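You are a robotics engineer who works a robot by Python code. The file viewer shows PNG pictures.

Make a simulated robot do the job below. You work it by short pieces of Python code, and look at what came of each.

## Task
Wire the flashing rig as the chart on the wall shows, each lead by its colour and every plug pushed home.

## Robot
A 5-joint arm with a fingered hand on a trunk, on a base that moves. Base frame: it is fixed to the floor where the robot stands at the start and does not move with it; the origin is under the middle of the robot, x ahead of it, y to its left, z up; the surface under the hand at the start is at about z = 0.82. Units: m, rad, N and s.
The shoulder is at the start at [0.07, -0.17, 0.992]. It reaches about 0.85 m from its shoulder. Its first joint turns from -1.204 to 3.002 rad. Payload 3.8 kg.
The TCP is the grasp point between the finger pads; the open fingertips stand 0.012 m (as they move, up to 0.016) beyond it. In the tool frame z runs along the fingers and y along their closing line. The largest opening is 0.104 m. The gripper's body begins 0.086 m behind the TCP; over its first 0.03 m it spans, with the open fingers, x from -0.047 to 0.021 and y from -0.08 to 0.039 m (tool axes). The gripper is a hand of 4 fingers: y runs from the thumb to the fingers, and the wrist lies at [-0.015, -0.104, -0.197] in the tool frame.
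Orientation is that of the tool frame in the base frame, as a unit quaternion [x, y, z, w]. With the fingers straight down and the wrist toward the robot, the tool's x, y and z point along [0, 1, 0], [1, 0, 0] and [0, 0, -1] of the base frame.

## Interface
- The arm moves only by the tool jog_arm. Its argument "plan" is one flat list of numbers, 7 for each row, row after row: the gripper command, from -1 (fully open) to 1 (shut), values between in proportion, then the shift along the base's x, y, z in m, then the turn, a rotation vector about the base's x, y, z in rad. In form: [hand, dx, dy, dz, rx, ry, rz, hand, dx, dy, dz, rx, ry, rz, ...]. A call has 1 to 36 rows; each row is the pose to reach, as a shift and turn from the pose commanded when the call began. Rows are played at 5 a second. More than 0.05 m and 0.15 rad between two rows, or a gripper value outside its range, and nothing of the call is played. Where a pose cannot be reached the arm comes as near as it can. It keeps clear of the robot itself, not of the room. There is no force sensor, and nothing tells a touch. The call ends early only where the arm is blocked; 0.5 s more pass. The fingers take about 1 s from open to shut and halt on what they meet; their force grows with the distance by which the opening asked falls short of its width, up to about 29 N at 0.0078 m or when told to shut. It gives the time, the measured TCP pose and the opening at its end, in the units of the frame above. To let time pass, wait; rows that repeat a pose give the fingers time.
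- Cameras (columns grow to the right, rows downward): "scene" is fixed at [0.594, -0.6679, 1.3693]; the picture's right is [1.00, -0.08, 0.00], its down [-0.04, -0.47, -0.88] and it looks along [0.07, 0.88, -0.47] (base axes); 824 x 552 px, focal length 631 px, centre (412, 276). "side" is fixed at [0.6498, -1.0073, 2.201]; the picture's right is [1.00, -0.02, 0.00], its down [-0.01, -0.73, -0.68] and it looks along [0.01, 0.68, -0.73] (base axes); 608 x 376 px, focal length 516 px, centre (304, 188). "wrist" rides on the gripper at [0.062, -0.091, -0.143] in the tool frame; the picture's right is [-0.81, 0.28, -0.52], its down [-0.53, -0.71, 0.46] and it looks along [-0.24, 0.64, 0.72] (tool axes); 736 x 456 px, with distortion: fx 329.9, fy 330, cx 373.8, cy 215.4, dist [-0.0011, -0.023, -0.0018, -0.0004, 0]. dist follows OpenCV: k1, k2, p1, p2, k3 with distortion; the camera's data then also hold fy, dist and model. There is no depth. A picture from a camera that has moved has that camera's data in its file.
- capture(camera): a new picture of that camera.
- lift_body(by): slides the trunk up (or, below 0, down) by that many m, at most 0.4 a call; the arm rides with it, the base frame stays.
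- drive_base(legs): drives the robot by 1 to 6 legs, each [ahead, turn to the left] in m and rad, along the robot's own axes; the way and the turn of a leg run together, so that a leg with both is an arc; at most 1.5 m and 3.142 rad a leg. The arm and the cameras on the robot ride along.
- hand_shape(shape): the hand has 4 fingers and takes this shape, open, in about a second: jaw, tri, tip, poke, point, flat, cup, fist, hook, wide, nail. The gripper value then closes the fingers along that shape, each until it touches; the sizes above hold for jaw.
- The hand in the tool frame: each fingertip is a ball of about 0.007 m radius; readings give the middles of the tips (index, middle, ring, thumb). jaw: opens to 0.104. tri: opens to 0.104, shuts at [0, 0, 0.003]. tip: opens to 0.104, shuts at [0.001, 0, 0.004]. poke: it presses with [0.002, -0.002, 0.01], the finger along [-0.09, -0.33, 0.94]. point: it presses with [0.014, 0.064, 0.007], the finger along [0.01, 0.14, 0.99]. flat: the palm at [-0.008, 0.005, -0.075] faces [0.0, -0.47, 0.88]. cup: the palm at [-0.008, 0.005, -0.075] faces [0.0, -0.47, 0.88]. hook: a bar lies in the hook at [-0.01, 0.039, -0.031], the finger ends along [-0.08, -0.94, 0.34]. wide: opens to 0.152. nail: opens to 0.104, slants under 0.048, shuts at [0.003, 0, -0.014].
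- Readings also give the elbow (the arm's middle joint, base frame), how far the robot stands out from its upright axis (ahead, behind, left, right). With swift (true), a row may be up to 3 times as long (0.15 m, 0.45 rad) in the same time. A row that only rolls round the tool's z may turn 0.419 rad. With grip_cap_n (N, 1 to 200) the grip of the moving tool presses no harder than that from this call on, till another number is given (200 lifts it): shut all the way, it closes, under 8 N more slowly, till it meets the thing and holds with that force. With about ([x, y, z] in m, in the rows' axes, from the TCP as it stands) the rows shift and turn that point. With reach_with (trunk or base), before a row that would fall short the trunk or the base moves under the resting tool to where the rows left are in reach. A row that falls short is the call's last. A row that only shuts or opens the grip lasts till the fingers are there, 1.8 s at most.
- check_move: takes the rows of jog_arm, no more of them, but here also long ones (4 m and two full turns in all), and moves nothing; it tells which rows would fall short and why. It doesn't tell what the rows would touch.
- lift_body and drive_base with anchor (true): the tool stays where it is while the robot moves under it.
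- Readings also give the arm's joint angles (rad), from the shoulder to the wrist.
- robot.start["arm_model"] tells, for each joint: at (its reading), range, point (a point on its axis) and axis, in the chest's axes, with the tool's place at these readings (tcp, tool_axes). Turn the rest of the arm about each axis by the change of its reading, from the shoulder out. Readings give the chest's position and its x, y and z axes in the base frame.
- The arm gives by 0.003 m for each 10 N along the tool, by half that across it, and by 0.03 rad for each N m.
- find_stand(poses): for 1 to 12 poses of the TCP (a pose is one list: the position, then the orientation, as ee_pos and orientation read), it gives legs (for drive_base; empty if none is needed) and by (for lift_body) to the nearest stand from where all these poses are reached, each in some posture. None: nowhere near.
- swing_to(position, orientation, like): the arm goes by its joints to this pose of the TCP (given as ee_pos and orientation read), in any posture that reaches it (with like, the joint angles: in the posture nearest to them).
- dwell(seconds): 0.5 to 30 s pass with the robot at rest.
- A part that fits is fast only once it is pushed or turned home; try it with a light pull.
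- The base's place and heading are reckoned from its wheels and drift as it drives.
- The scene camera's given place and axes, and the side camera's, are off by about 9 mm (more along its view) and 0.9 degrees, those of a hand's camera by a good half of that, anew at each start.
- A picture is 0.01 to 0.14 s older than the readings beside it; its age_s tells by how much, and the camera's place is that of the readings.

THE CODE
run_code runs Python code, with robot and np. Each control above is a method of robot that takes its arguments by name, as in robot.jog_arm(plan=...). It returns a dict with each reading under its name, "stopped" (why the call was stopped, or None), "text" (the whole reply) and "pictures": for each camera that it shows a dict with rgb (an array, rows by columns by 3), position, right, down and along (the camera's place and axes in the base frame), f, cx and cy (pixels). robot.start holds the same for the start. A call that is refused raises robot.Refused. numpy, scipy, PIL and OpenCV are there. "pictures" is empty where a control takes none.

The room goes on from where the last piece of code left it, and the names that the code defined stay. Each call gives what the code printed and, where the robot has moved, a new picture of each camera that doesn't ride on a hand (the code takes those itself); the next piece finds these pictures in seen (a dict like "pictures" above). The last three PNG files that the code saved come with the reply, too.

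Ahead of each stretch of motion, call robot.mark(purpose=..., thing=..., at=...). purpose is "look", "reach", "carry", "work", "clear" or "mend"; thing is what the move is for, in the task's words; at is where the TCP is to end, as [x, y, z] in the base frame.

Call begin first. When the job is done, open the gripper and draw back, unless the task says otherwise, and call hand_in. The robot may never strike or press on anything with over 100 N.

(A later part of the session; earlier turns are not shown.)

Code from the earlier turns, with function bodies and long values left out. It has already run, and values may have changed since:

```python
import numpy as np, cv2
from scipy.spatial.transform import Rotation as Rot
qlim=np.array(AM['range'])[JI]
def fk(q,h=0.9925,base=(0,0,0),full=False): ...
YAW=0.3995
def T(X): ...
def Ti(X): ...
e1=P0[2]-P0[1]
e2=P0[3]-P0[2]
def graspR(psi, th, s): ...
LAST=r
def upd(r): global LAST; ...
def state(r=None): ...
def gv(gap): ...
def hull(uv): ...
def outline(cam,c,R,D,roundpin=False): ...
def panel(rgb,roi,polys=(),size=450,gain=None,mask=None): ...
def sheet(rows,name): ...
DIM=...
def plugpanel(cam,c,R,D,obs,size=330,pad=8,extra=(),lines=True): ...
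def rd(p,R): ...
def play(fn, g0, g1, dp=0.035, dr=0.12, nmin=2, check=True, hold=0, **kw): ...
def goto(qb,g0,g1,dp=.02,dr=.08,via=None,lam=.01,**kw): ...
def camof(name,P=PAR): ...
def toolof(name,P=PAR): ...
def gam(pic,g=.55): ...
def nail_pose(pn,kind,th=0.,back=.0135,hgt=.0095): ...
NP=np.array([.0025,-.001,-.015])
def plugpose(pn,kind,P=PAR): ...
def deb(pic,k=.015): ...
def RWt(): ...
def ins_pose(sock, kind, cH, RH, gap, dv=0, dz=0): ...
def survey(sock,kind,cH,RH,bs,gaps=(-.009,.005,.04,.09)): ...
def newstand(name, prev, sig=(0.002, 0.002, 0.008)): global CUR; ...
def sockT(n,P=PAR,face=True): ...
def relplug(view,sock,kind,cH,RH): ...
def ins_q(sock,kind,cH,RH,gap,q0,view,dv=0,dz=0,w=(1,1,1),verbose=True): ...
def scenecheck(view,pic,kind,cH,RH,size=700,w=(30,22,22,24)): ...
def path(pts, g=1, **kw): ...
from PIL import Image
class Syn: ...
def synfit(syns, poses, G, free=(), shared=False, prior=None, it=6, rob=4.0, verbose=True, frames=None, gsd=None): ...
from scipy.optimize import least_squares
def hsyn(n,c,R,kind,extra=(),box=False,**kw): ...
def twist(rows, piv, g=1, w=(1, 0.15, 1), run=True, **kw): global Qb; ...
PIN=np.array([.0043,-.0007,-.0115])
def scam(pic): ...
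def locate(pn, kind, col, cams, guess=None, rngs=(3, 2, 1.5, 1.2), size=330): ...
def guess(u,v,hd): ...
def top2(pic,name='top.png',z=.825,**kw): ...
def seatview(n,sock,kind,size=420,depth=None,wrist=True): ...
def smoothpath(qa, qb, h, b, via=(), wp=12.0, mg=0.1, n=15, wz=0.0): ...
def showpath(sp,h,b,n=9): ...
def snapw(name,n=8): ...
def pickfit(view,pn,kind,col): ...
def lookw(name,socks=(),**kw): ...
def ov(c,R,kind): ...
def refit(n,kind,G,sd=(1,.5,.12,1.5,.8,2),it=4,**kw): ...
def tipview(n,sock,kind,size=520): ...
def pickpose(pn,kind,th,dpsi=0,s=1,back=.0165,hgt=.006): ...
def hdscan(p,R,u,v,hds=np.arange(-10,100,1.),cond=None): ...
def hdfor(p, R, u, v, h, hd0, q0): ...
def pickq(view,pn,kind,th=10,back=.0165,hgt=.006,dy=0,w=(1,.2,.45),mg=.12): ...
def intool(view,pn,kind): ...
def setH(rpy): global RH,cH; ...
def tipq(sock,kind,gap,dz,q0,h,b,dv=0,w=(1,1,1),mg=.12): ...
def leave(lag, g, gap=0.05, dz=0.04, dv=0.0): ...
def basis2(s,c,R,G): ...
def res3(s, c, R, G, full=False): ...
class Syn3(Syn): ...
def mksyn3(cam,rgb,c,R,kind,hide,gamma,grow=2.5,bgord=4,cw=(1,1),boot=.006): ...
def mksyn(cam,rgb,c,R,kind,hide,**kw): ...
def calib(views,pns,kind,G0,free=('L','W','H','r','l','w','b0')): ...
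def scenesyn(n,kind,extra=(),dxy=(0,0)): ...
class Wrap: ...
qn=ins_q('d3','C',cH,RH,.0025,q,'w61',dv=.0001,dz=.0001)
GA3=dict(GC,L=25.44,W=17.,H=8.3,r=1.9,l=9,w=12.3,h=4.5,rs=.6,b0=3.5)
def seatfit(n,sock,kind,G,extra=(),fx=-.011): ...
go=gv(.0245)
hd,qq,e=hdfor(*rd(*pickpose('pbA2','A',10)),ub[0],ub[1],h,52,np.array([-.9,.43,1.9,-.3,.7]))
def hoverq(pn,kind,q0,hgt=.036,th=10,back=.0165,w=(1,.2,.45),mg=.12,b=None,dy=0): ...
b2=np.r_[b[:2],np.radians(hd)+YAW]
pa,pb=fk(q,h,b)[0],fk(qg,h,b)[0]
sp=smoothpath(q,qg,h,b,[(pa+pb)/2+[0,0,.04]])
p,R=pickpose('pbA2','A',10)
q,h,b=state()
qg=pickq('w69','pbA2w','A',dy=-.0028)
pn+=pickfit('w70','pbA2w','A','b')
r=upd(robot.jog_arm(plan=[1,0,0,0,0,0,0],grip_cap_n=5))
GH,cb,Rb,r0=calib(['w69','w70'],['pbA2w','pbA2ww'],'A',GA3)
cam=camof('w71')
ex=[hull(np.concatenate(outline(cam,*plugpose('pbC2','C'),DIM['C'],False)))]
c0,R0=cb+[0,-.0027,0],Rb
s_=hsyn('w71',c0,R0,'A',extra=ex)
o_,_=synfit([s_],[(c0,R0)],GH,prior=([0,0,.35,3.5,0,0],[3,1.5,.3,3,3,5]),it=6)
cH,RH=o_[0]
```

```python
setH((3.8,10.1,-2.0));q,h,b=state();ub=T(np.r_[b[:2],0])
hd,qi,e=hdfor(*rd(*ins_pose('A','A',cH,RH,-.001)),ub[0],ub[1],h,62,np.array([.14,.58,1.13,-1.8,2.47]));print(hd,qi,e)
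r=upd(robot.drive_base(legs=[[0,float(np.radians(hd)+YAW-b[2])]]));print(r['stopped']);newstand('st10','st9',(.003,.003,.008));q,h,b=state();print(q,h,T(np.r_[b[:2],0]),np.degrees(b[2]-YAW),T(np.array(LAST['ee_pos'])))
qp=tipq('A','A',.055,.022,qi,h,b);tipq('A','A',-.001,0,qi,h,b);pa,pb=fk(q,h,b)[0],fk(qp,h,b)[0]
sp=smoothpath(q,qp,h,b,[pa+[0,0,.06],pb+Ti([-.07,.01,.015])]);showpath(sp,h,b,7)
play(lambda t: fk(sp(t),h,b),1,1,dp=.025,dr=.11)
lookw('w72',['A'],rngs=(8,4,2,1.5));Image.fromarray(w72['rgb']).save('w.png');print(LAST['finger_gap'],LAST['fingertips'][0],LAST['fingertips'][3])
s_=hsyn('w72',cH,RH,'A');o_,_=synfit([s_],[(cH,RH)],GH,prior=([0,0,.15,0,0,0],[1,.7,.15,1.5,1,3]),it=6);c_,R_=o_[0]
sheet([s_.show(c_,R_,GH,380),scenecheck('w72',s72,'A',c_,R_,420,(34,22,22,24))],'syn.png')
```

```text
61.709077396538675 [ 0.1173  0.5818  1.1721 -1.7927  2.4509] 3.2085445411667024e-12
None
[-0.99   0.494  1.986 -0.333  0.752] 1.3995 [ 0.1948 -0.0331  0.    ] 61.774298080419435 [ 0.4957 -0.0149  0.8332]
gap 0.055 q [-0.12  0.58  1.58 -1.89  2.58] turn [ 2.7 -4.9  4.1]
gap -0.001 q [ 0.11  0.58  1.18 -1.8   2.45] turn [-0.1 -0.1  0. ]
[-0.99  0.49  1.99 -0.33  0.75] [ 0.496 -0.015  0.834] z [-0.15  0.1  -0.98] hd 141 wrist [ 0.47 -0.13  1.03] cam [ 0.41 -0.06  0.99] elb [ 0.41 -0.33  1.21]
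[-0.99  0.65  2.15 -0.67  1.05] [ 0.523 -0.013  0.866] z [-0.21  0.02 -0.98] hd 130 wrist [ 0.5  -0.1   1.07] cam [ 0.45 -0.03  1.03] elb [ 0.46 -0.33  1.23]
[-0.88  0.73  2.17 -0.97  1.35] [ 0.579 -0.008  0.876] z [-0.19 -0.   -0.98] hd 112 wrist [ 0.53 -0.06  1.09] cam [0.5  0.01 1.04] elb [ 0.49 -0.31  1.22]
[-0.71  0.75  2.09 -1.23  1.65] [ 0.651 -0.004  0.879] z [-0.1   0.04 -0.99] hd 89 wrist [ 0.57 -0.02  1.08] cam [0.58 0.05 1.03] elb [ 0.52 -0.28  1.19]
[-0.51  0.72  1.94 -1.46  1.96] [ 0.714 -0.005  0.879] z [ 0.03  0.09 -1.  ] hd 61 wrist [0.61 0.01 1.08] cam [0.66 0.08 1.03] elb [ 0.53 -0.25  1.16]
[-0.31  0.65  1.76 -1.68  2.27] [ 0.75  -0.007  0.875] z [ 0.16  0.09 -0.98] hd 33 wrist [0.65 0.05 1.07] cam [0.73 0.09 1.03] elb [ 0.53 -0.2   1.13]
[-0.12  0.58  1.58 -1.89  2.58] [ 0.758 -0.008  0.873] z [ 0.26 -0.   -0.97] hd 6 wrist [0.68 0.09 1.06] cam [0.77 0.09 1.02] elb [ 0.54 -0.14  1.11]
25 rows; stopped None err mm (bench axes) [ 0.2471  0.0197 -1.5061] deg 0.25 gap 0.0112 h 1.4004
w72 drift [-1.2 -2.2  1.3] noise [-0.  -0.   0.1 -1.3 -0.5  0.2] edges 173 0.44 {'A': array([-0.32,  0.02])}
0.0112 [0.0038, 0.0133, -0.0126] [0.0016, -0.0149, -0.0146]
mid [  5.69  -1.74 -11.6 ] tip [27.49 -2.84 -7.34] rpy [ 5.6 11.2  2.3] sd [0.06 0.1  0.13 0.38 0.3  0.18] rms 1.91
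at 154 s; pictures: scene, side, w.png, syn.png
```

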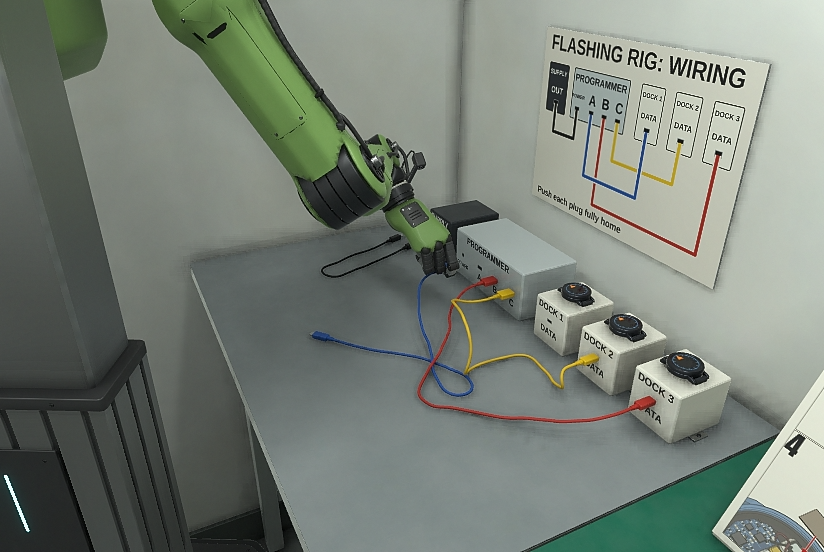

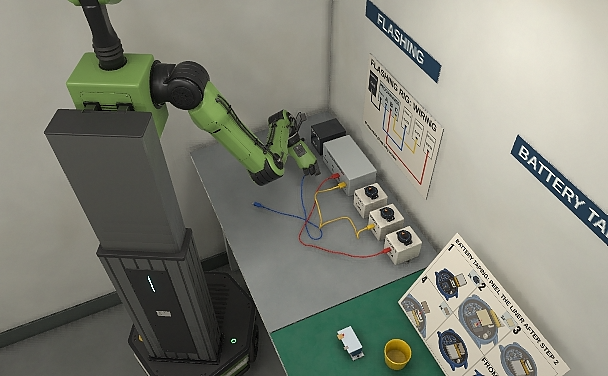

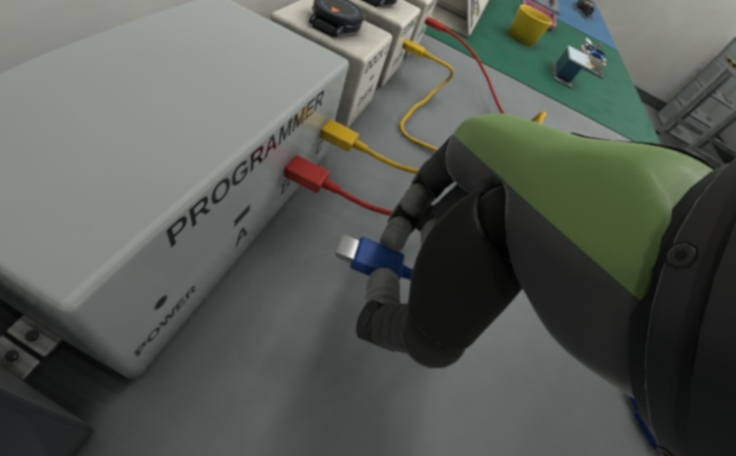

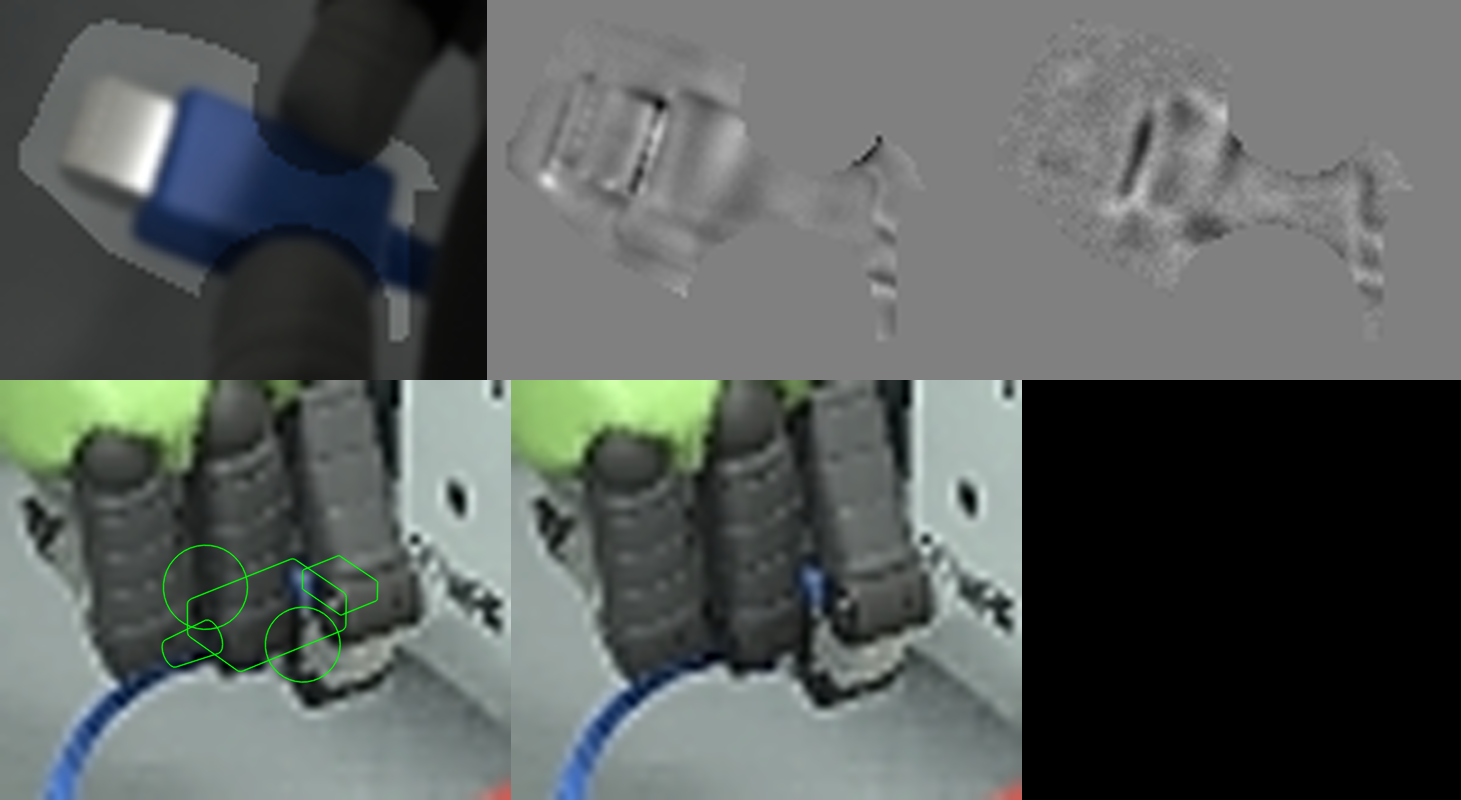

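```python
cH,RH=c_,R_;setH((4.8,10.8,2.4))
qn=ins_q('A','A',cH,RH,.007,qi,'w72');ins_q('A','A',cH,RH,-.002,qi,'w72');print(hdfor(*rd(*ins_pose('A','A',cH,RH,-.001)),ub[0],ub[1],h,62,qi));survey('A','A',cH,RH,[b],gaps=(-.001,))
```

```text
gap 0.007 q [ 0.1298  0.5691  1.1649 -1.8376  2.5197] pos err 0.0 turn left [-0.14  0.07 -0.05] margin 0.17
gap -0.002 q [ 0.1546  0.576   1.1226 -1.815   2.5049] pos err 0.0 turn left [ 0.03 -0.01  0.01] margin 0.19
(np.float64(61.951553711206245), array([ 0.1558,  0.577 ,  1.1143, -1.8122,  2.5066]), np.float64(1.1526335441658375e-10))
Traceback (most recent call last):
  File "code157", line 2, in <module>
    qn=ins_q('A','A',cH,RH,.007,qi,'w72');ins_q('A','A',cH,RH,-.002,qi,'w72');print(hdfor(*rd(*ins_pose('A','A',cH,RH,-.001)),ub[0],ub[1],h,62,qi));survey('A','A',cH,RH,[b],gaps=(-.001,))
                                                                                                                                                    ~~~~~~^^^^^^^^^^^^^^^^^^^^^^^^^^^^^^^^^
  File "code47", line 11, in survey
    L=[x for x in sols(*rd(*ins_pose(sock,kind,cH,RH,g)),bb) if x[1][1]<1.5]
                  ~~~~^^^^^^^^^^^^^^^^^^^^^^^^^^^^^^^^^^^^^^
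  File "code12", line 17, in sols
    o=scan(p,R,np.array([b]));L=[]
  File "code7", line 24, in scan
    q1=np.arctan2(j2[...,2],j2[...,0]);q2=np.arctan2(-u0[...,1],-n[...,1]);q4=be+o1-o2
                                                                              ~~~~~^~~
ValueError: setting an array element with a sequence. The requested array has an inhomogeneous shape after 3 dimensions. The detected shape was (1, 2, 3) + inhomogeneous part.
at 154 s; pictures: none, as the robot has not moved
```

```python
import linecache
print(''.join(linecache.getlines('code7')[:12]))
exec([ln for ln in linecache.getlines('code7') if 'e1=' in ln.replace(' ','')][0]);o1=np.arctan2(e1[0],-e1[2]);o2=np.arctan2(e2[0],-e2[2]);survey('A','A',cH,RH,[b],gaps=(-.001,))
goto(qn,1,1,dp=.012)
lookw('w73',stand=False,rngs=(6,3,1.2));relplug('w73','A','A',cH,RH);print(LAST['finger_gap'],LAST['fingertips'][0],LAST['fingertips'][3])
c_,R_=refit('w73','A',GH,sd=(1,.7,.12,.7,.6,2));relplug('w73','A','A',c_,R_)
sheet([tipview('w73','A','A')],'e.png')
```

```text
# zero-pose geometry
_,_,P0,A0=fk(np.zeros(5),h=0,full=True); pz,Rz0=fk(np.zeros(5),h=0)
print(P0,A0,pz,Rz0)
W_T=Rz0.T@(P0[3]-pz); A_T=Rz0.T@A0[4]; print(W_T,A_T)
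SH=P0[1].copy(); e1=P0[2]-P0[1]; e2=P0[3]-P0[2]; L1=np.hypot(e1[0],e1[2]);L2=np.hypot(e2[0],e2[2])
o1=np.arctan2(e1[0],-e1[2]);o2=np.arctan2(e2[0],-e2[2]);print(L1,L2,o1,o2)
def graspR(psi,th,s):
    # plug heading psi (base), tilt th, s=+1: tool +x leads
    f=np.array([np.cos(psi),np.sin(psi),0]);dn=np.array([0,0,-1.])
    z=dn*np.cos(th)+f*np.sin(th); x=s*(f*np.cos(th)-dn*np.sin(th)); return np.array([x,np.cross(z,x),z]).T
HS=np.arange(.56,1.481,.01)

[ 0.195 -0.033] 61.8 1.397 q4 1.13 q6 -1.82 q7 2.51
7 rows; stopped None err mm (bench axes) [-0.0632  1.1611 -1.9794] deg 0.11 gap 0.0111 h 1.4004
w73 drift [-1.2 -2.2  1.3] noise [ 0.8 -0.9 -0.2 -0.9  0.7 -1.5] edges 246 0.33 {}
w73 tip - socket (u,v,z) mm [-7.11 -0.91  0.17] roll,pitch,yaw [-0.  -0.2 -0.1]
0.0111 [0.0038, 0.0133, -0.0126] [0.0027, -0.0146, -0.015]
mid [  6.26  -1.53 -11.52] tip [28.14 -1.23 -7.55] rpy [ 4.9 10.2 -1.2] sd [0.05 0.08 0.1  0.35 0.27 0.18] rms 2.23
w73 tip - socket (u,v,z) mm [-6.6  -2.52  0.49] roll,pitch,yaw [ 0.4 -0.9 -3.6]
at 156 s; pictures: scene, side, e.png
```

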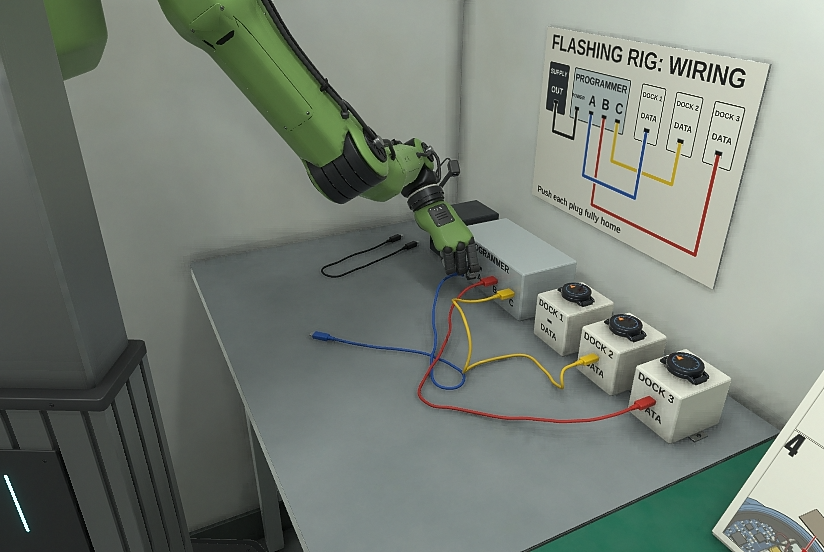

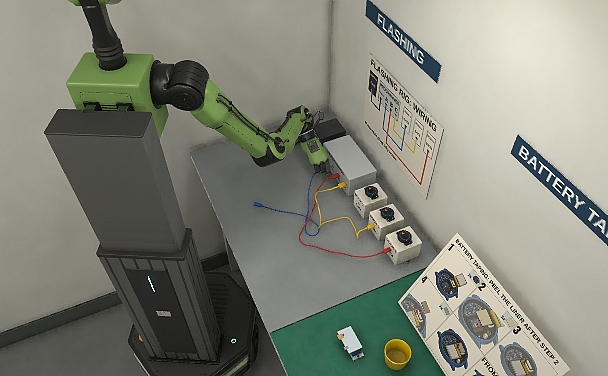

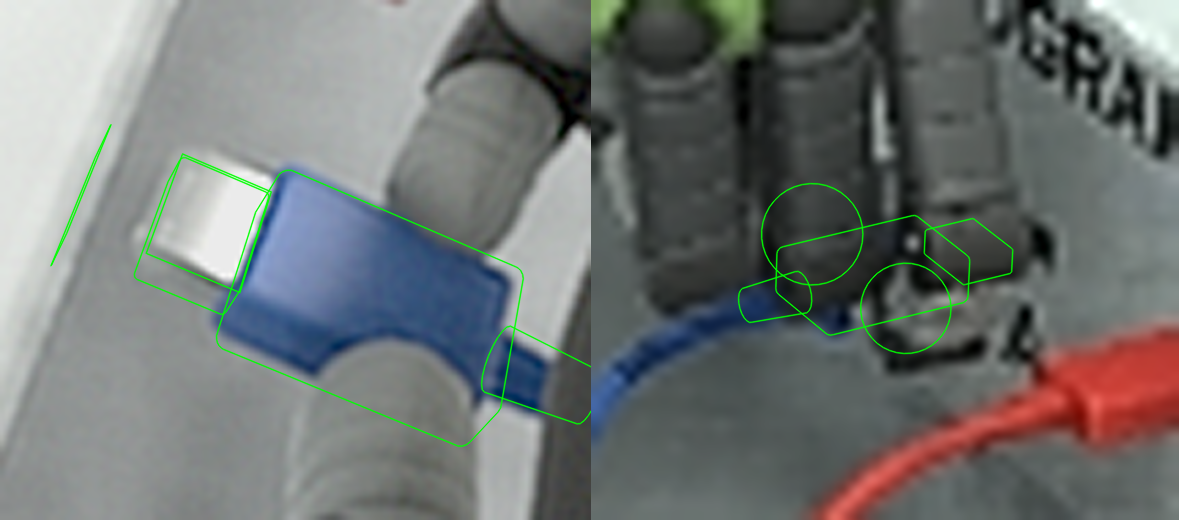

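```python
cH,RH=c_,R_
def aim(view,sock,kind,gap,frac=1.,dv=0,dz=0,n=3):
    # turn by part of the measured angle error and put the tip at this gap
    tip,e=relplug(view,sock,kind,cH,RH);d=-tip*1e3+[-gap,dv,dz];tp=cH+RH[:,0]*DIM[kind][3];a=-e*frac
    ks=[((i+1)/n,min(1,(i+1)/n*1.5)) for i in range(n)]
    return twist([(d[0]*s,d[1]*t,d[2]*t,a[0]*t,a[1]*t,a[2]*t) for s,t in ks],tp,w=(1,.7,.7))
aim('w73','A','A',2.,frac=.65,dv=.1)
lookw('w74',stand=False,rngs=(4,2.5,1.2));relplug('w74','A','A',cH,RH);print(LAST['finger_gap'],LAST['fingertips'][0],LAST['fingertips'][3])
c_,R_=refit('w74','A',GH,sd=(1,.7,.12,.7,.5,2));relplug('w74','A','A',c_,R_)
sheet([tipview('w74','A','A')],'e.png')
```

```text
w73 tip - socket (u,v,z) mm [-6.6  -2.52  0.49] roll,pitch,yaw [ 0.4 -0.9 -3.6]
last row: turn [0.2 1.1 2.3] q [ 0.13  0.57  1.16 -1.82  2.48] margin 0.19
stopped None gap 0.0111 [0.0038, 0.0133, -0.0126] [0.0027, -0.0146, -0.015]
w74 drift [-1.2 -2.2  1.3] noise [ 1.2 -0.6 -0.2 -2.1 -0.5 -1.5] edges 242 0.49 {}
w74 tip - socket (u,v,z) mm [-1.82  0.18 -0.11] roll,pitch,yaw [ 0.5  0.3 -1.3]
0.0111 [0.0038, 0.0133, -0.0126] [0.0027, -0.0146, -0.015]
mid [  6.35  -1.68 -11.56] tip [28.27 -1.23 -7.81] rpy [ 4.9  9.7 -1.6] sd [0.05 0.09 0.11 0.39 0.28 0.2 ] rms 2.38
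w74 tip - socket (u,v,z) mm [-1.74  0.2   0.17] roll,pitch,yaw [ 0.6 -0.3 -1.6]
at 157 s; pictures: scene, side, e.png
```

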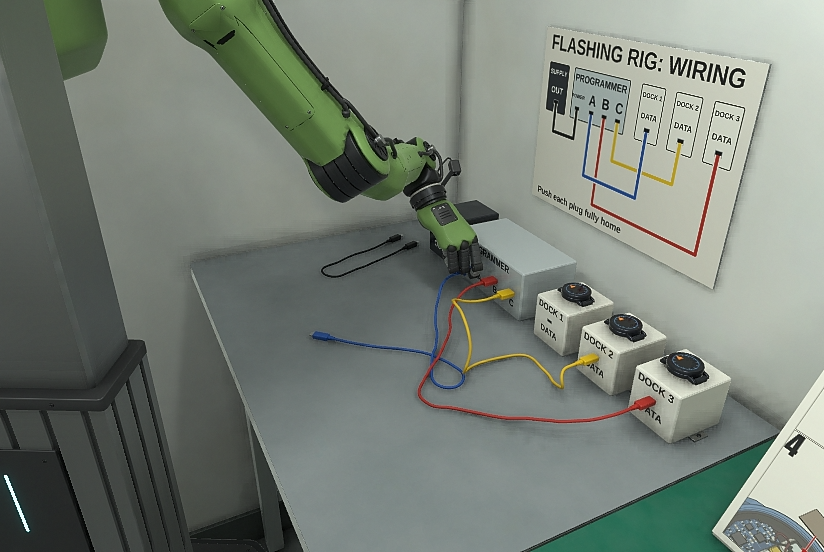

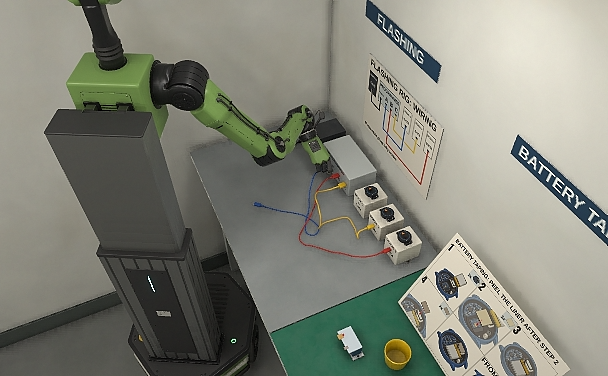

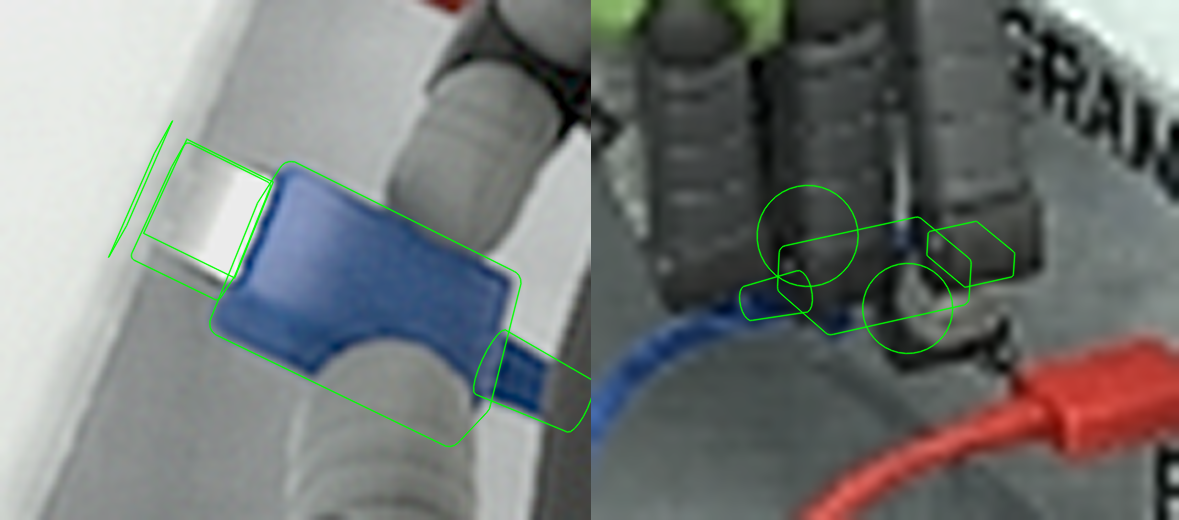

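```python
cH,RH=c_,R_
robot.mark(purpose='work',thing='blue wide plug into socket A',at=[float(v) for v in (np.array(LAST['ee_pos'])+Ti([.013,0,0])).round(3)])
path([(u,v,z) for u,v,z in ((1.2,0,0),(2.4,-.1,0),(3.7,-.1,0),(5,-.1,.1),(6.4,-.1,.2),(7.8,-.1,.3),(9.2,-.1,.4),(10.5,-.1,.4))])
lookw('w75',stand=False,rngs=(4,2.5,1.2));relplug('w75','A','A',cH,RH);print(LAST['finger_gap'],LAST['fingertips'][0],LAST['fingertips'][3])
sheet([tipview('w75','A','A'),seatview('w75','A','A',depth=.004)],'e.png')
```

```text
w75 drift [-1.2 -2.2  1.3] noise [ 0.9 -0.3  0.5 -1.   0.6 -1.6] edges 249 0.44 {}
w75 tip - socket (u,v,z) mm [4.72 0.02 1.2 ] roll,pitch,yaw [ 0.7 -0.1 -1.8]
0.0106 [0.0038, 0.0133, -0.0126] [0.0016, -0.0144, -0.0151]
at 159 s; pictures: scene, side, e.png
```

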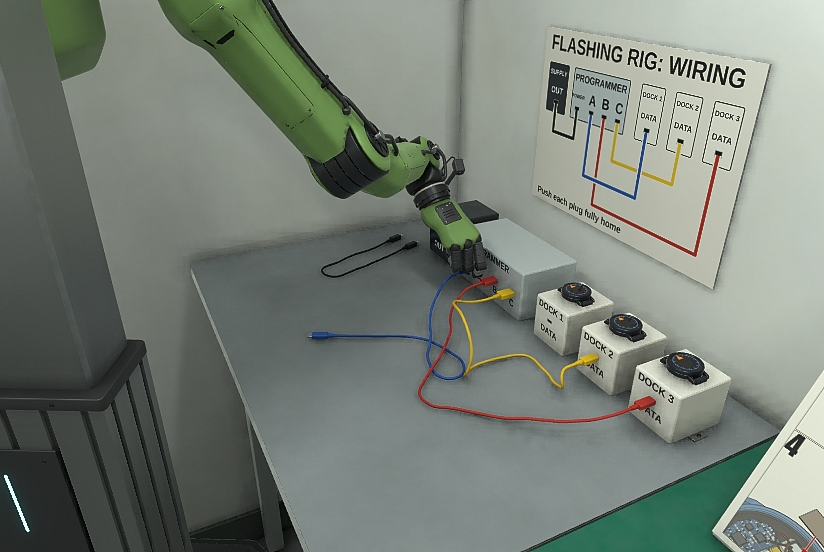

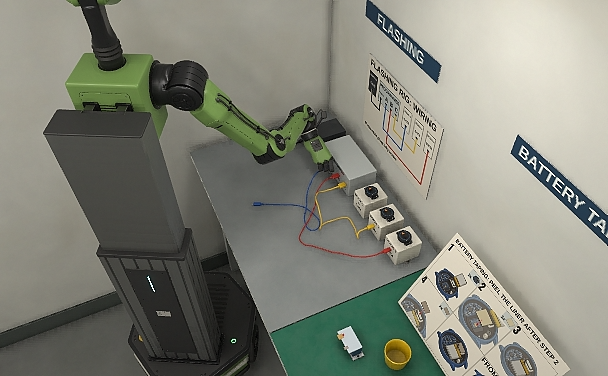

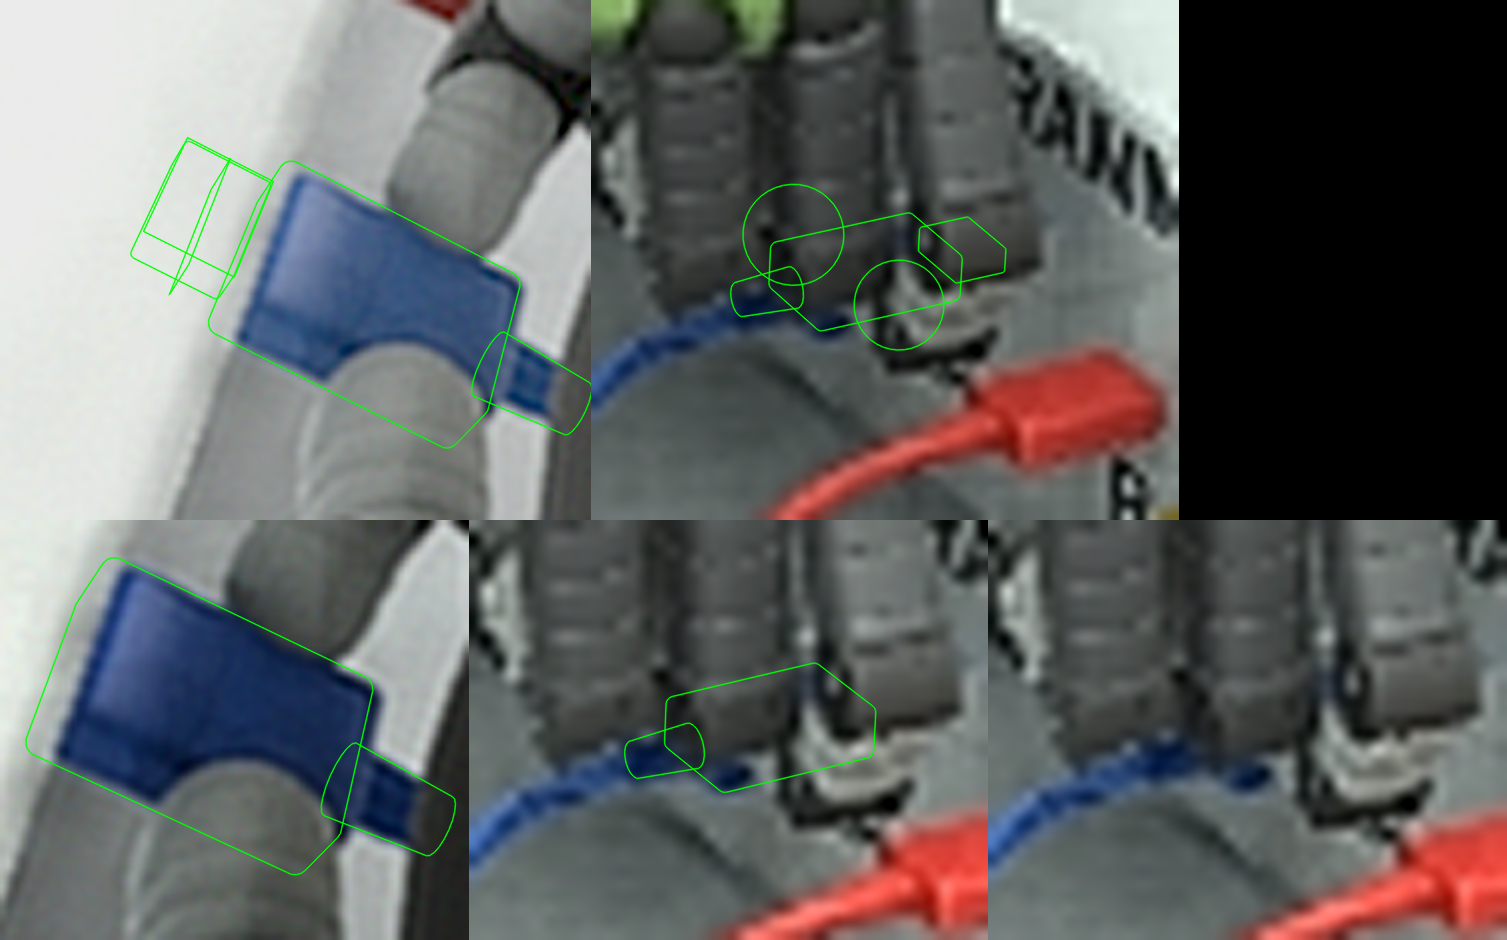

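```python
path([(1.2,0,-.2),(2.6,0,-.4),(4,0,-.5),(5.4,0,-.6),(6.8,0,-.6),(8,0,-.6),(9,0,-.6),(10,0,-.6)])
lookw('w76',stand=False,rngs=(4,2.5,1.2));relplug('w76','A','A',cH,RH);print(LAST['finger_gap'],LAST['fingertips'][0],LAST['fingertips'][3])
seatfit('w76','A','A',GA3);sheet([tipview('w76','A','A'),seatview('w76','A','A')],'e.png')
```

```text
w76 drift [-1.2 -2.2  1.3] noise [ 0.8 -1.7  0.2 -1.4 -0.8 -0.5] edges 231 0.4 {}
w76 tip - socket (u,v,z) mm [12.07 -1.5  -0.07] roll,pitch,yaw [ 0.9 -0.3 -1.9]
0.0106 [0.0038, 0.0133, -0.0126] [0.0011, -0.0136, -0.016]
w76 A past flush by mm -0.85 roll,pitch,yaw [ 0.9 -0.4  1.8]
at 161 s; pictures: scene, side, e.png
```

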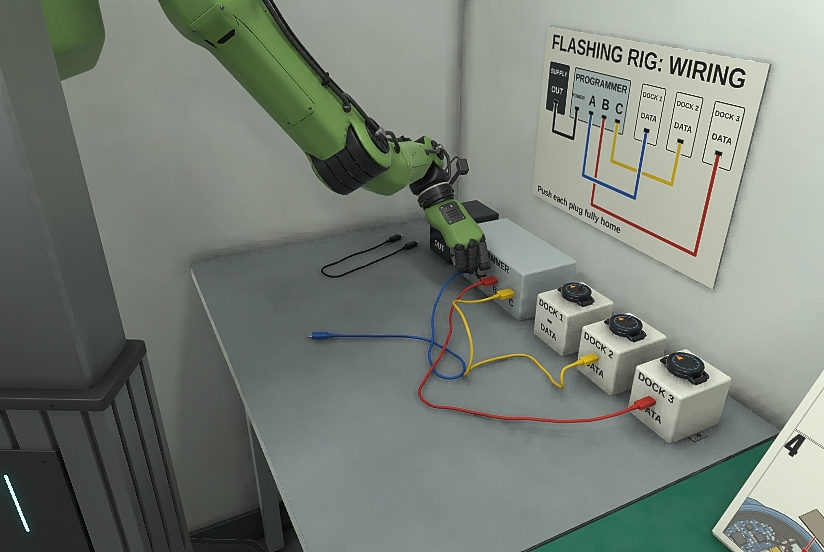

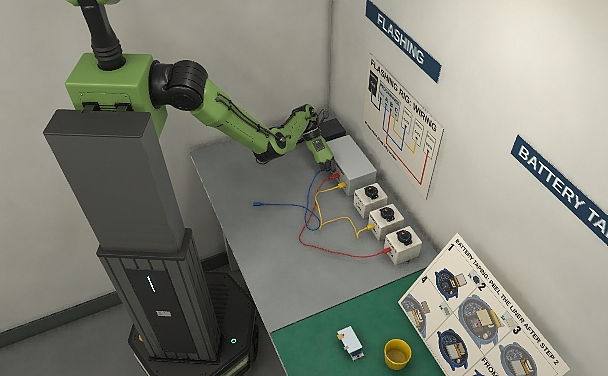

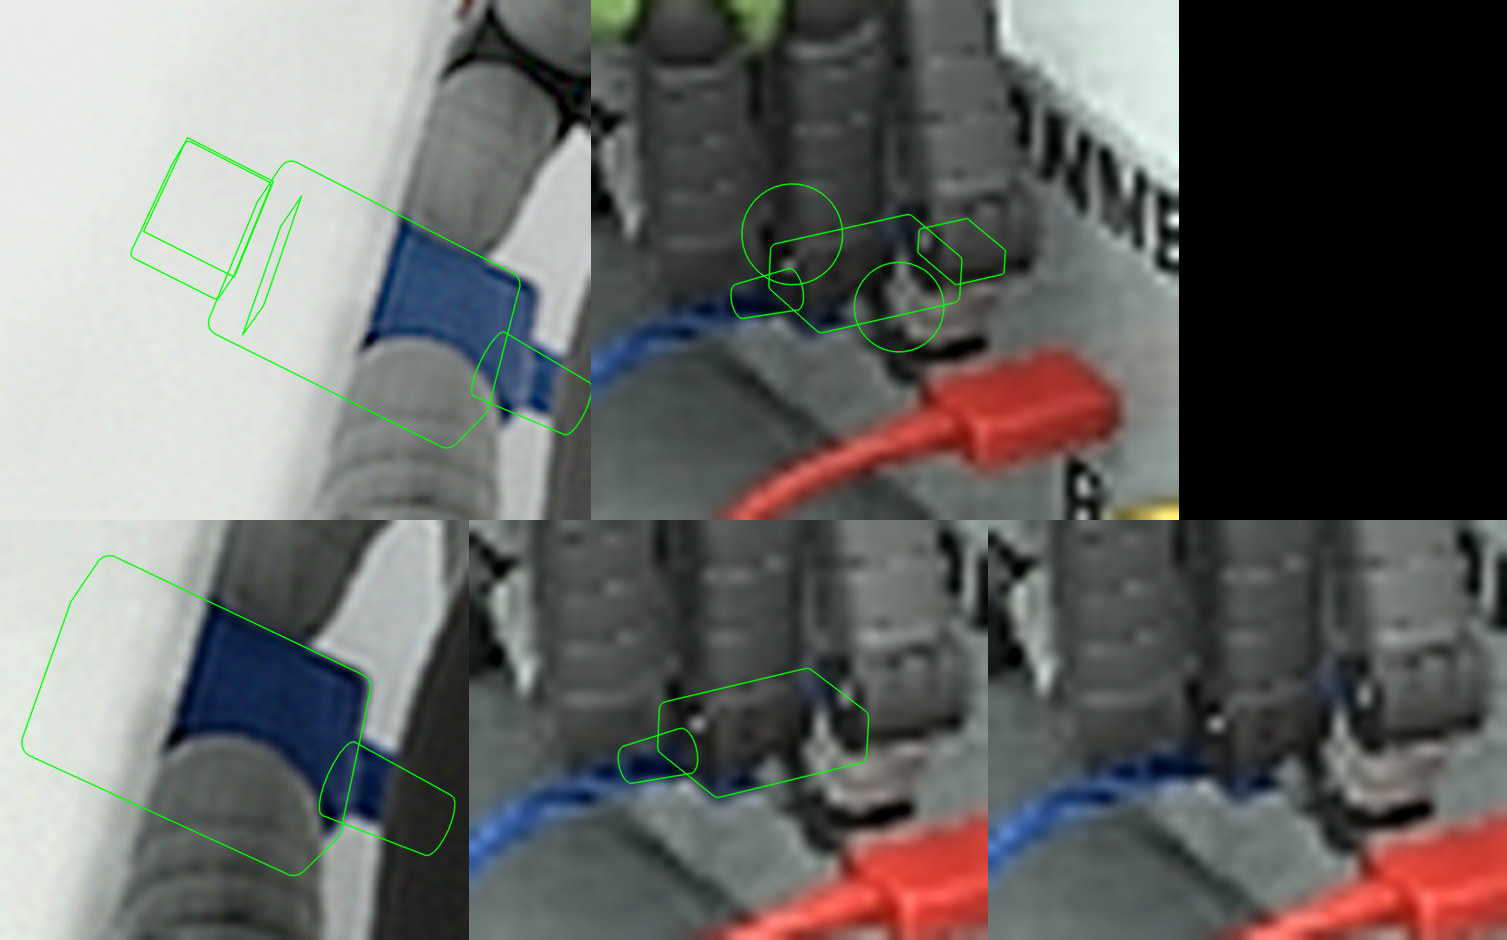

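```python
path([(.3,.6,0),(.5,1.1,.1)])
lookw('w77',stand=False,rngs=(4,2.5,1.2));seatfit('w77','A','A',GA3)
robot.mark(purpose='clear',thing='blue wide plug in socket A',at=[float(v) for v in (np.array(LAST['ee_pos'])+Ti([-.06,0,.035])).round(3)])
go=gv(.0225);leave(7,go,gap=.06,dz=.035,dv=1)
lookw('w78',stand=False)
for s_n in 'ABC': seatfit('w78',s_n,'A',GA3)
sheet([seatview('w78','A','A'),seatview('w78','B','A')],'e.png');Image.fromarray(w78['rgb']).save('w.png');top2(s78)
None
```

```text
w77 drift [-1.2 -2.2  1.3] noise [ 0.7 -0.9  0.4 -0.7  0.2 -1.6] edges 220 0.35 {}
w77 A past flush by mm -0.6 roll,pitch,yaw [-0.1  0.2  0.4]
every row is in reach
fingertips at the last pose, as now bent (base frame): [[0 [-0.13  0.6   1.62 -1.9   2.6 ] 11.0
stopped None 0.0226
w78 drift [-1.2 -2.2  1.3] noise [ 2.1 -1.  -0.5  0.3 -0.5 -1.3] edges 228 0.49 {}
w78 A past flush by mm -0.71 roll,pitch,yaw [1.4 2.3 0.9]
w78 B past flush by mm -0.83 roll,pitch,yaw [-0.6  0.1  2.5]
w78 C past flush by mm -1.21 roll,pitch,yaw [-1.6 -2.7  5. ]
at 164 s; pictures: scene, side, e.png, w.png, top.png
```

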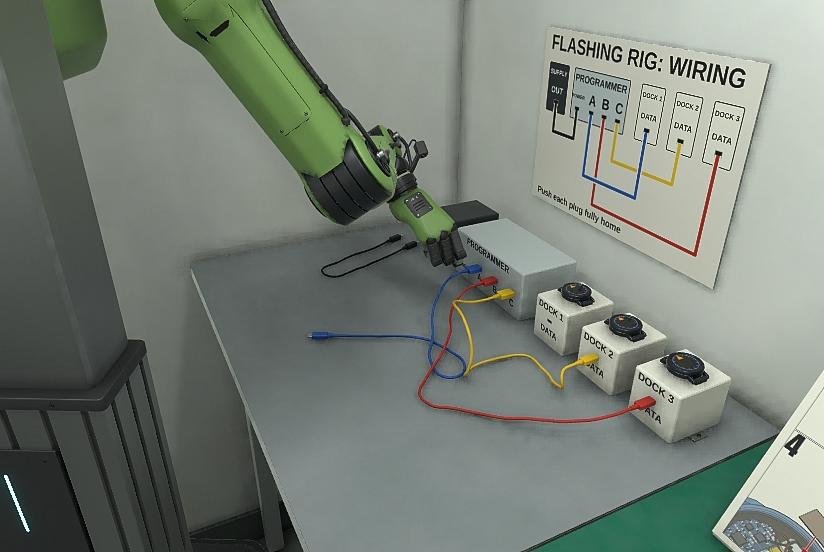

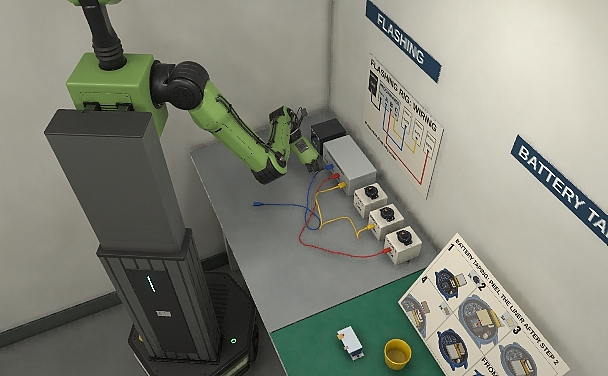

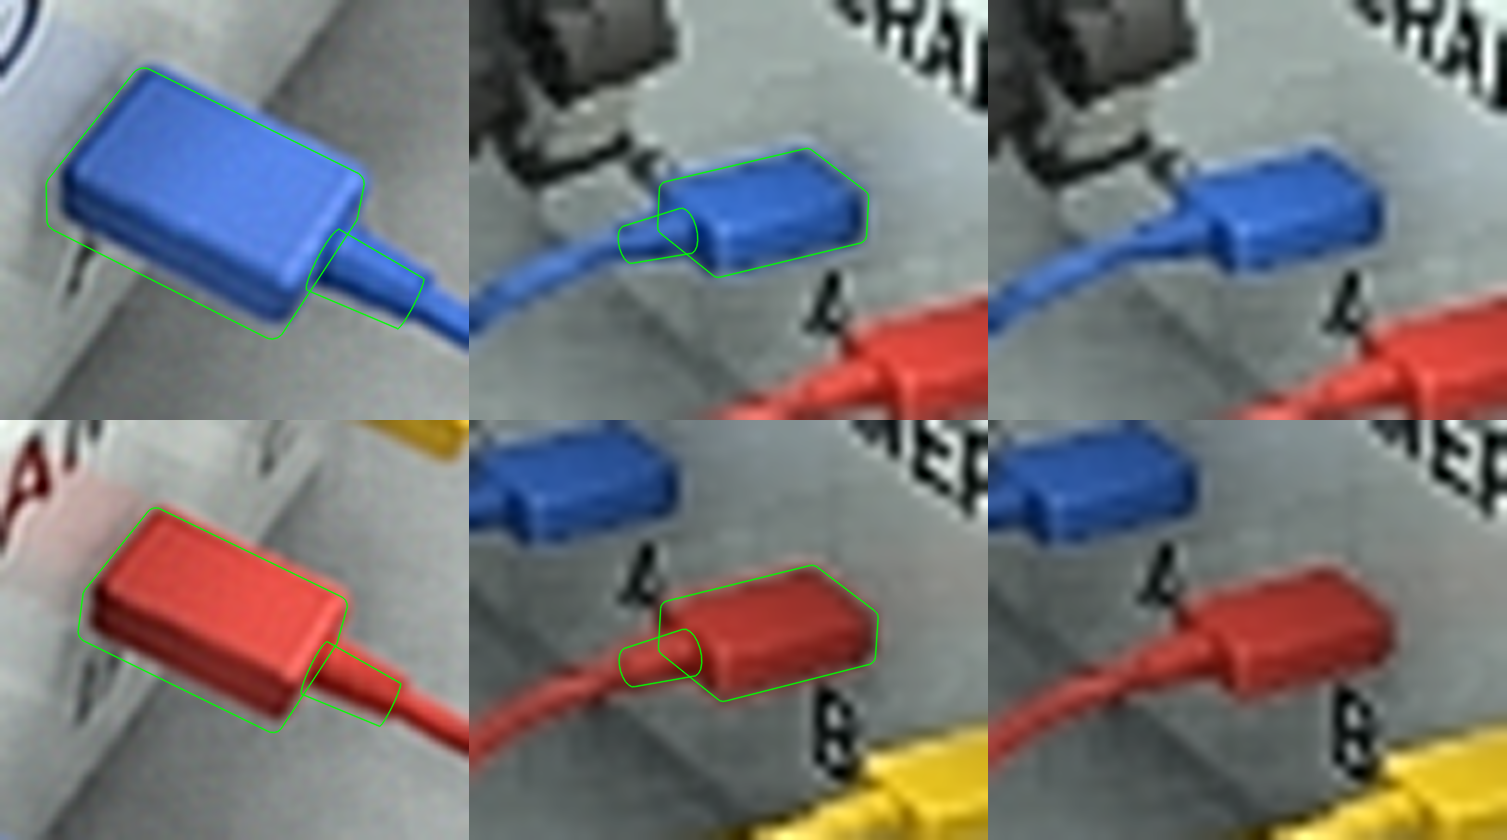

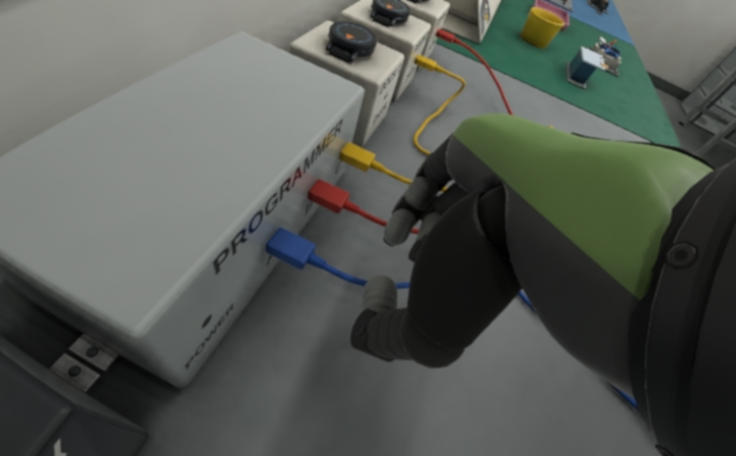

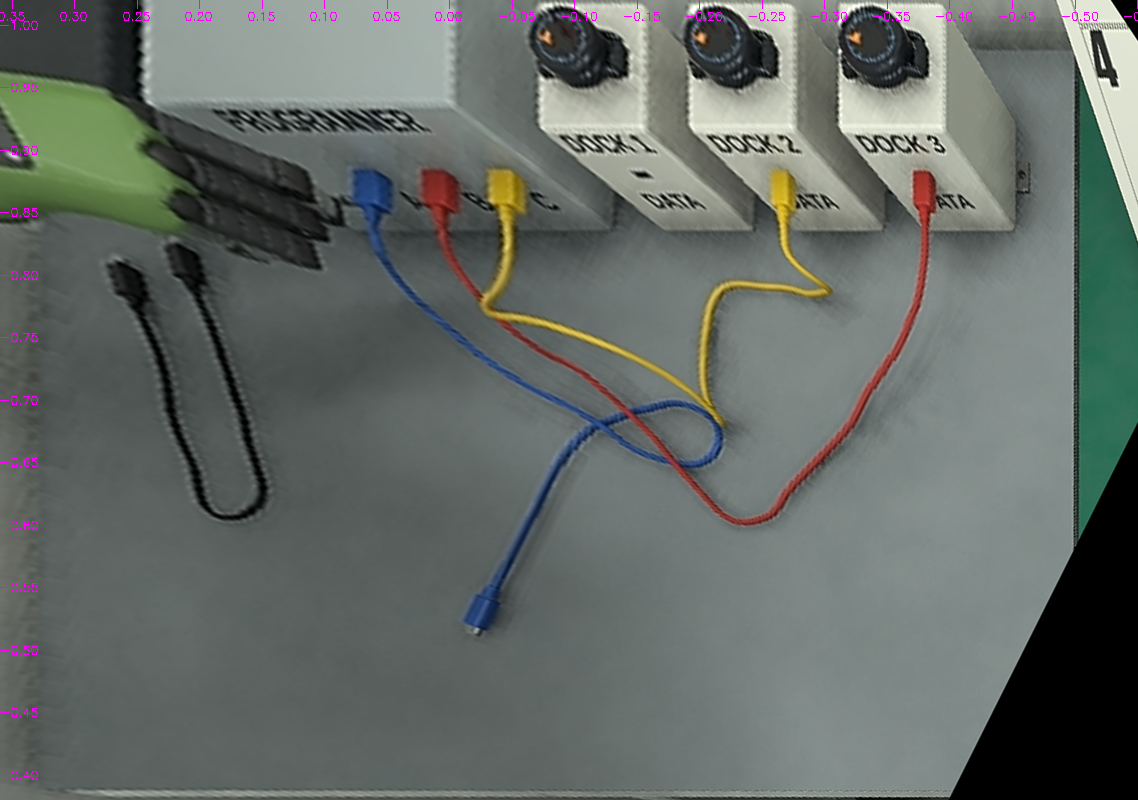

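```python
sheet([locate('pbC3','C','b',[(scam(s78),[],True)],guess(.531,-.027,157),rngs=(4,3,2,1.5,1.2),size=450)],'e.png')
q,h,b=state();ub=T(np.r_[b[:2],0])
for th in (8,10,12): print(th,hdfor(*rd(*pickpose('pbC3','C',th)),ub[0],ub[1],h,55,np.array([-.85,.45,1.9,-.3,.5])))
print(hdscan(*pickpose('pbC3','C',10),ub[0],ub[1]))
```

```text
pbC3 middle [ 0.5305 -0.0252  0.8252] heading 154.2 rms 0.05
8 (np.float64(67.89186354269174), array([-1.0124,  0.6381,  1.8001, -0.1089,  0.7712]), np.float64(6.661338147750939e-14))
10 (np.float64(69.00324843872657), array([-1.0255,  0.6495,  1.7775, -0.0621,  0.8178]), np.float64(9.769962616701378e-13))
12 (np.float64(70.09489488354222), array([-1.0371,  0.6586,  1.7534, -0.014 ,  0.8616]), np.float64(6.661338147750939e-14))
hd 78 (73..78) h 1.47 q [-0.91  0.46  1.42  0.16  0.75] m 0.24
at 164 s; pictures: e.png
```

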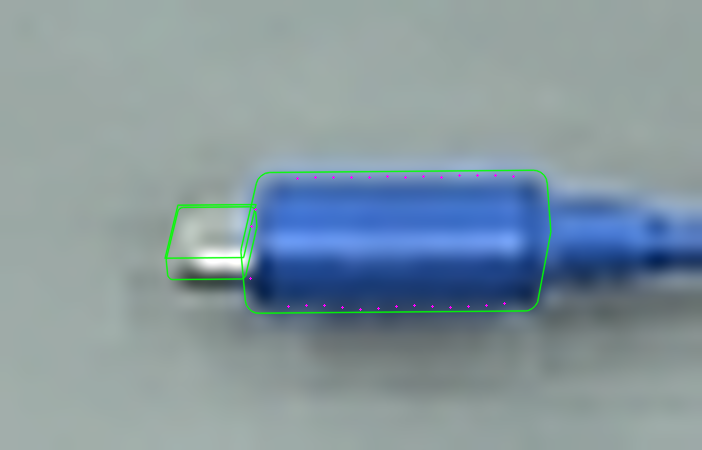

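```python
hd,qq,e=hdfor(*rd(*pickpose('pbC3','C',9,-2)),ub[0],ub[1],h,65,np.array([-1,.6,1.8,-.1,.8]));print(hd,qq)
p,R=pickpose('pbC3','C',9);robot.mark(purpose='reach',thing='blue small plug',at=[float(v) for v in p.round(3)])
r=upd(robot.drive_base(legs=[[0,float(np.radians(hd)+YAW-b[2])]]));print(r['stopped']);newstand('st11','st10',(.003,.003,.008));q,h,b=state();print(q,h,T(np.r_[b[:2],0]),np.degrees(b[2]-YAW),T(np.array(LAST['ee_pos'])))
hoverq('pbC3','C',qq,.006,th=9,mg=.1);qg=hoverq('pbC3','C',qq,.032,th=9,mg=.1);pa,pb=fk(q,h,b)[0],fk(qg,h,b)[0]
sp=smoothpath(q,qg,h,b,[pb+Ti([.04,0,.05])]);showpath(sp,h,b,7)
play(lambda t: fk(sp(t),h,b),go,go,dp=.035,dr=.125)
snapw('w79');sheet([pickfit('w79','pbC3','C','b')],'e.png');Image.fromarray(w79['rgb']).save('w.png')
```

```text
67.39765353968792 [-1.0066  0.6339  1.7992 -0.1112  0.7987]
None
[-0.119  0.604  1.611 -1.892  2.595] 1.3994 [ 0.1948 -0.0342  0.    ] 67.49994138017034 [0.7666 0.0548 0.8868]
q [-1.    0.63  1.81 -0.13  0.75] roll, lean, yaw [-0.1  7.4 -0.3]
q [-1.07  0.75  1.83  0.    0.96] roll, lean, yaw [-0.9 15.9 -0.7]
[-0.12  0.6   1.61 -1.89  2.6 ] [0.767 0.054 0.888] z [ 0.3   0.05 -0.95] hd 12 wrist [0.67 0.14 1.07] cam [0.76 0.15 1.04] elb [ 0.55 -0.11  1.12]
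[-0.39  0.69  1.85 -1.64  2.31] [0.743 0.044 0.888] z [ 0.18  0.15 -0.97] hd 42 wrist [0.63 0.08 1.08] cam [0.7  0.13 1.04] elb [ 0.55 -0.18  1.15]
[-0.65  0.78  2.02 -1.4   2.03] [0.691 0.025 0.884] z [ 0.    0.11 -0.99] hd 71 wrist [0.59 0.02 1.08] cam [0.63 0.1  1.04] elb [ 0.55 -0.24  1.19]
[-0.86  0.82  2.11 -1.13  1.75] [0.628 0.003 0.874] z [-0.15  0.02 -0.99] hd 96 wrist [ 0.56 -0.03  1.08] cam [0.55 0.05 1.03] elb [ 0.55 -0.27  1.23]
[-1.    0.82  2.1  -0.82  1.48] [ 0.576 -0.015  0.861] z [-0.23 -0.04 -0.97] hd 117 wrist [ 0.54 -0.07  1.08] cam [0.5  0.   1.03] elb [ 0.54 -0.29  1.25]
[-1.06  0.79  2.01 -0.45  1.21] [ 0.544 -0.022  0.847] z [-0.26 -0.   -0.97] hd 135 wrist [ 0.54 -0.11  1.05] cam [ 0.48 -0.04  1.01] elb [ 0.53 -0.31  1.26]
[-1.07  0.75  1.83  0.    0.96] [ 0.535 -0.024  0.838] z [-0.24  0.14 -0.96] hd 154 wrist [ 0.55 -0.15  1.02] cam [ 0.47 -0.1   0.99] elb [ 0.51 -0.31  1.25]
23 rows; stopped None err mm (bench axes) [-1.0377  1.447  -1.0996] deg 0.2 gap 0.0226 h 1.4001
pbC3w middle [ 0.5288 -0.027   0.8252] heading 154.8 rms 0.16
at 170 s; pictures: scene, side, e.png, w.png
```

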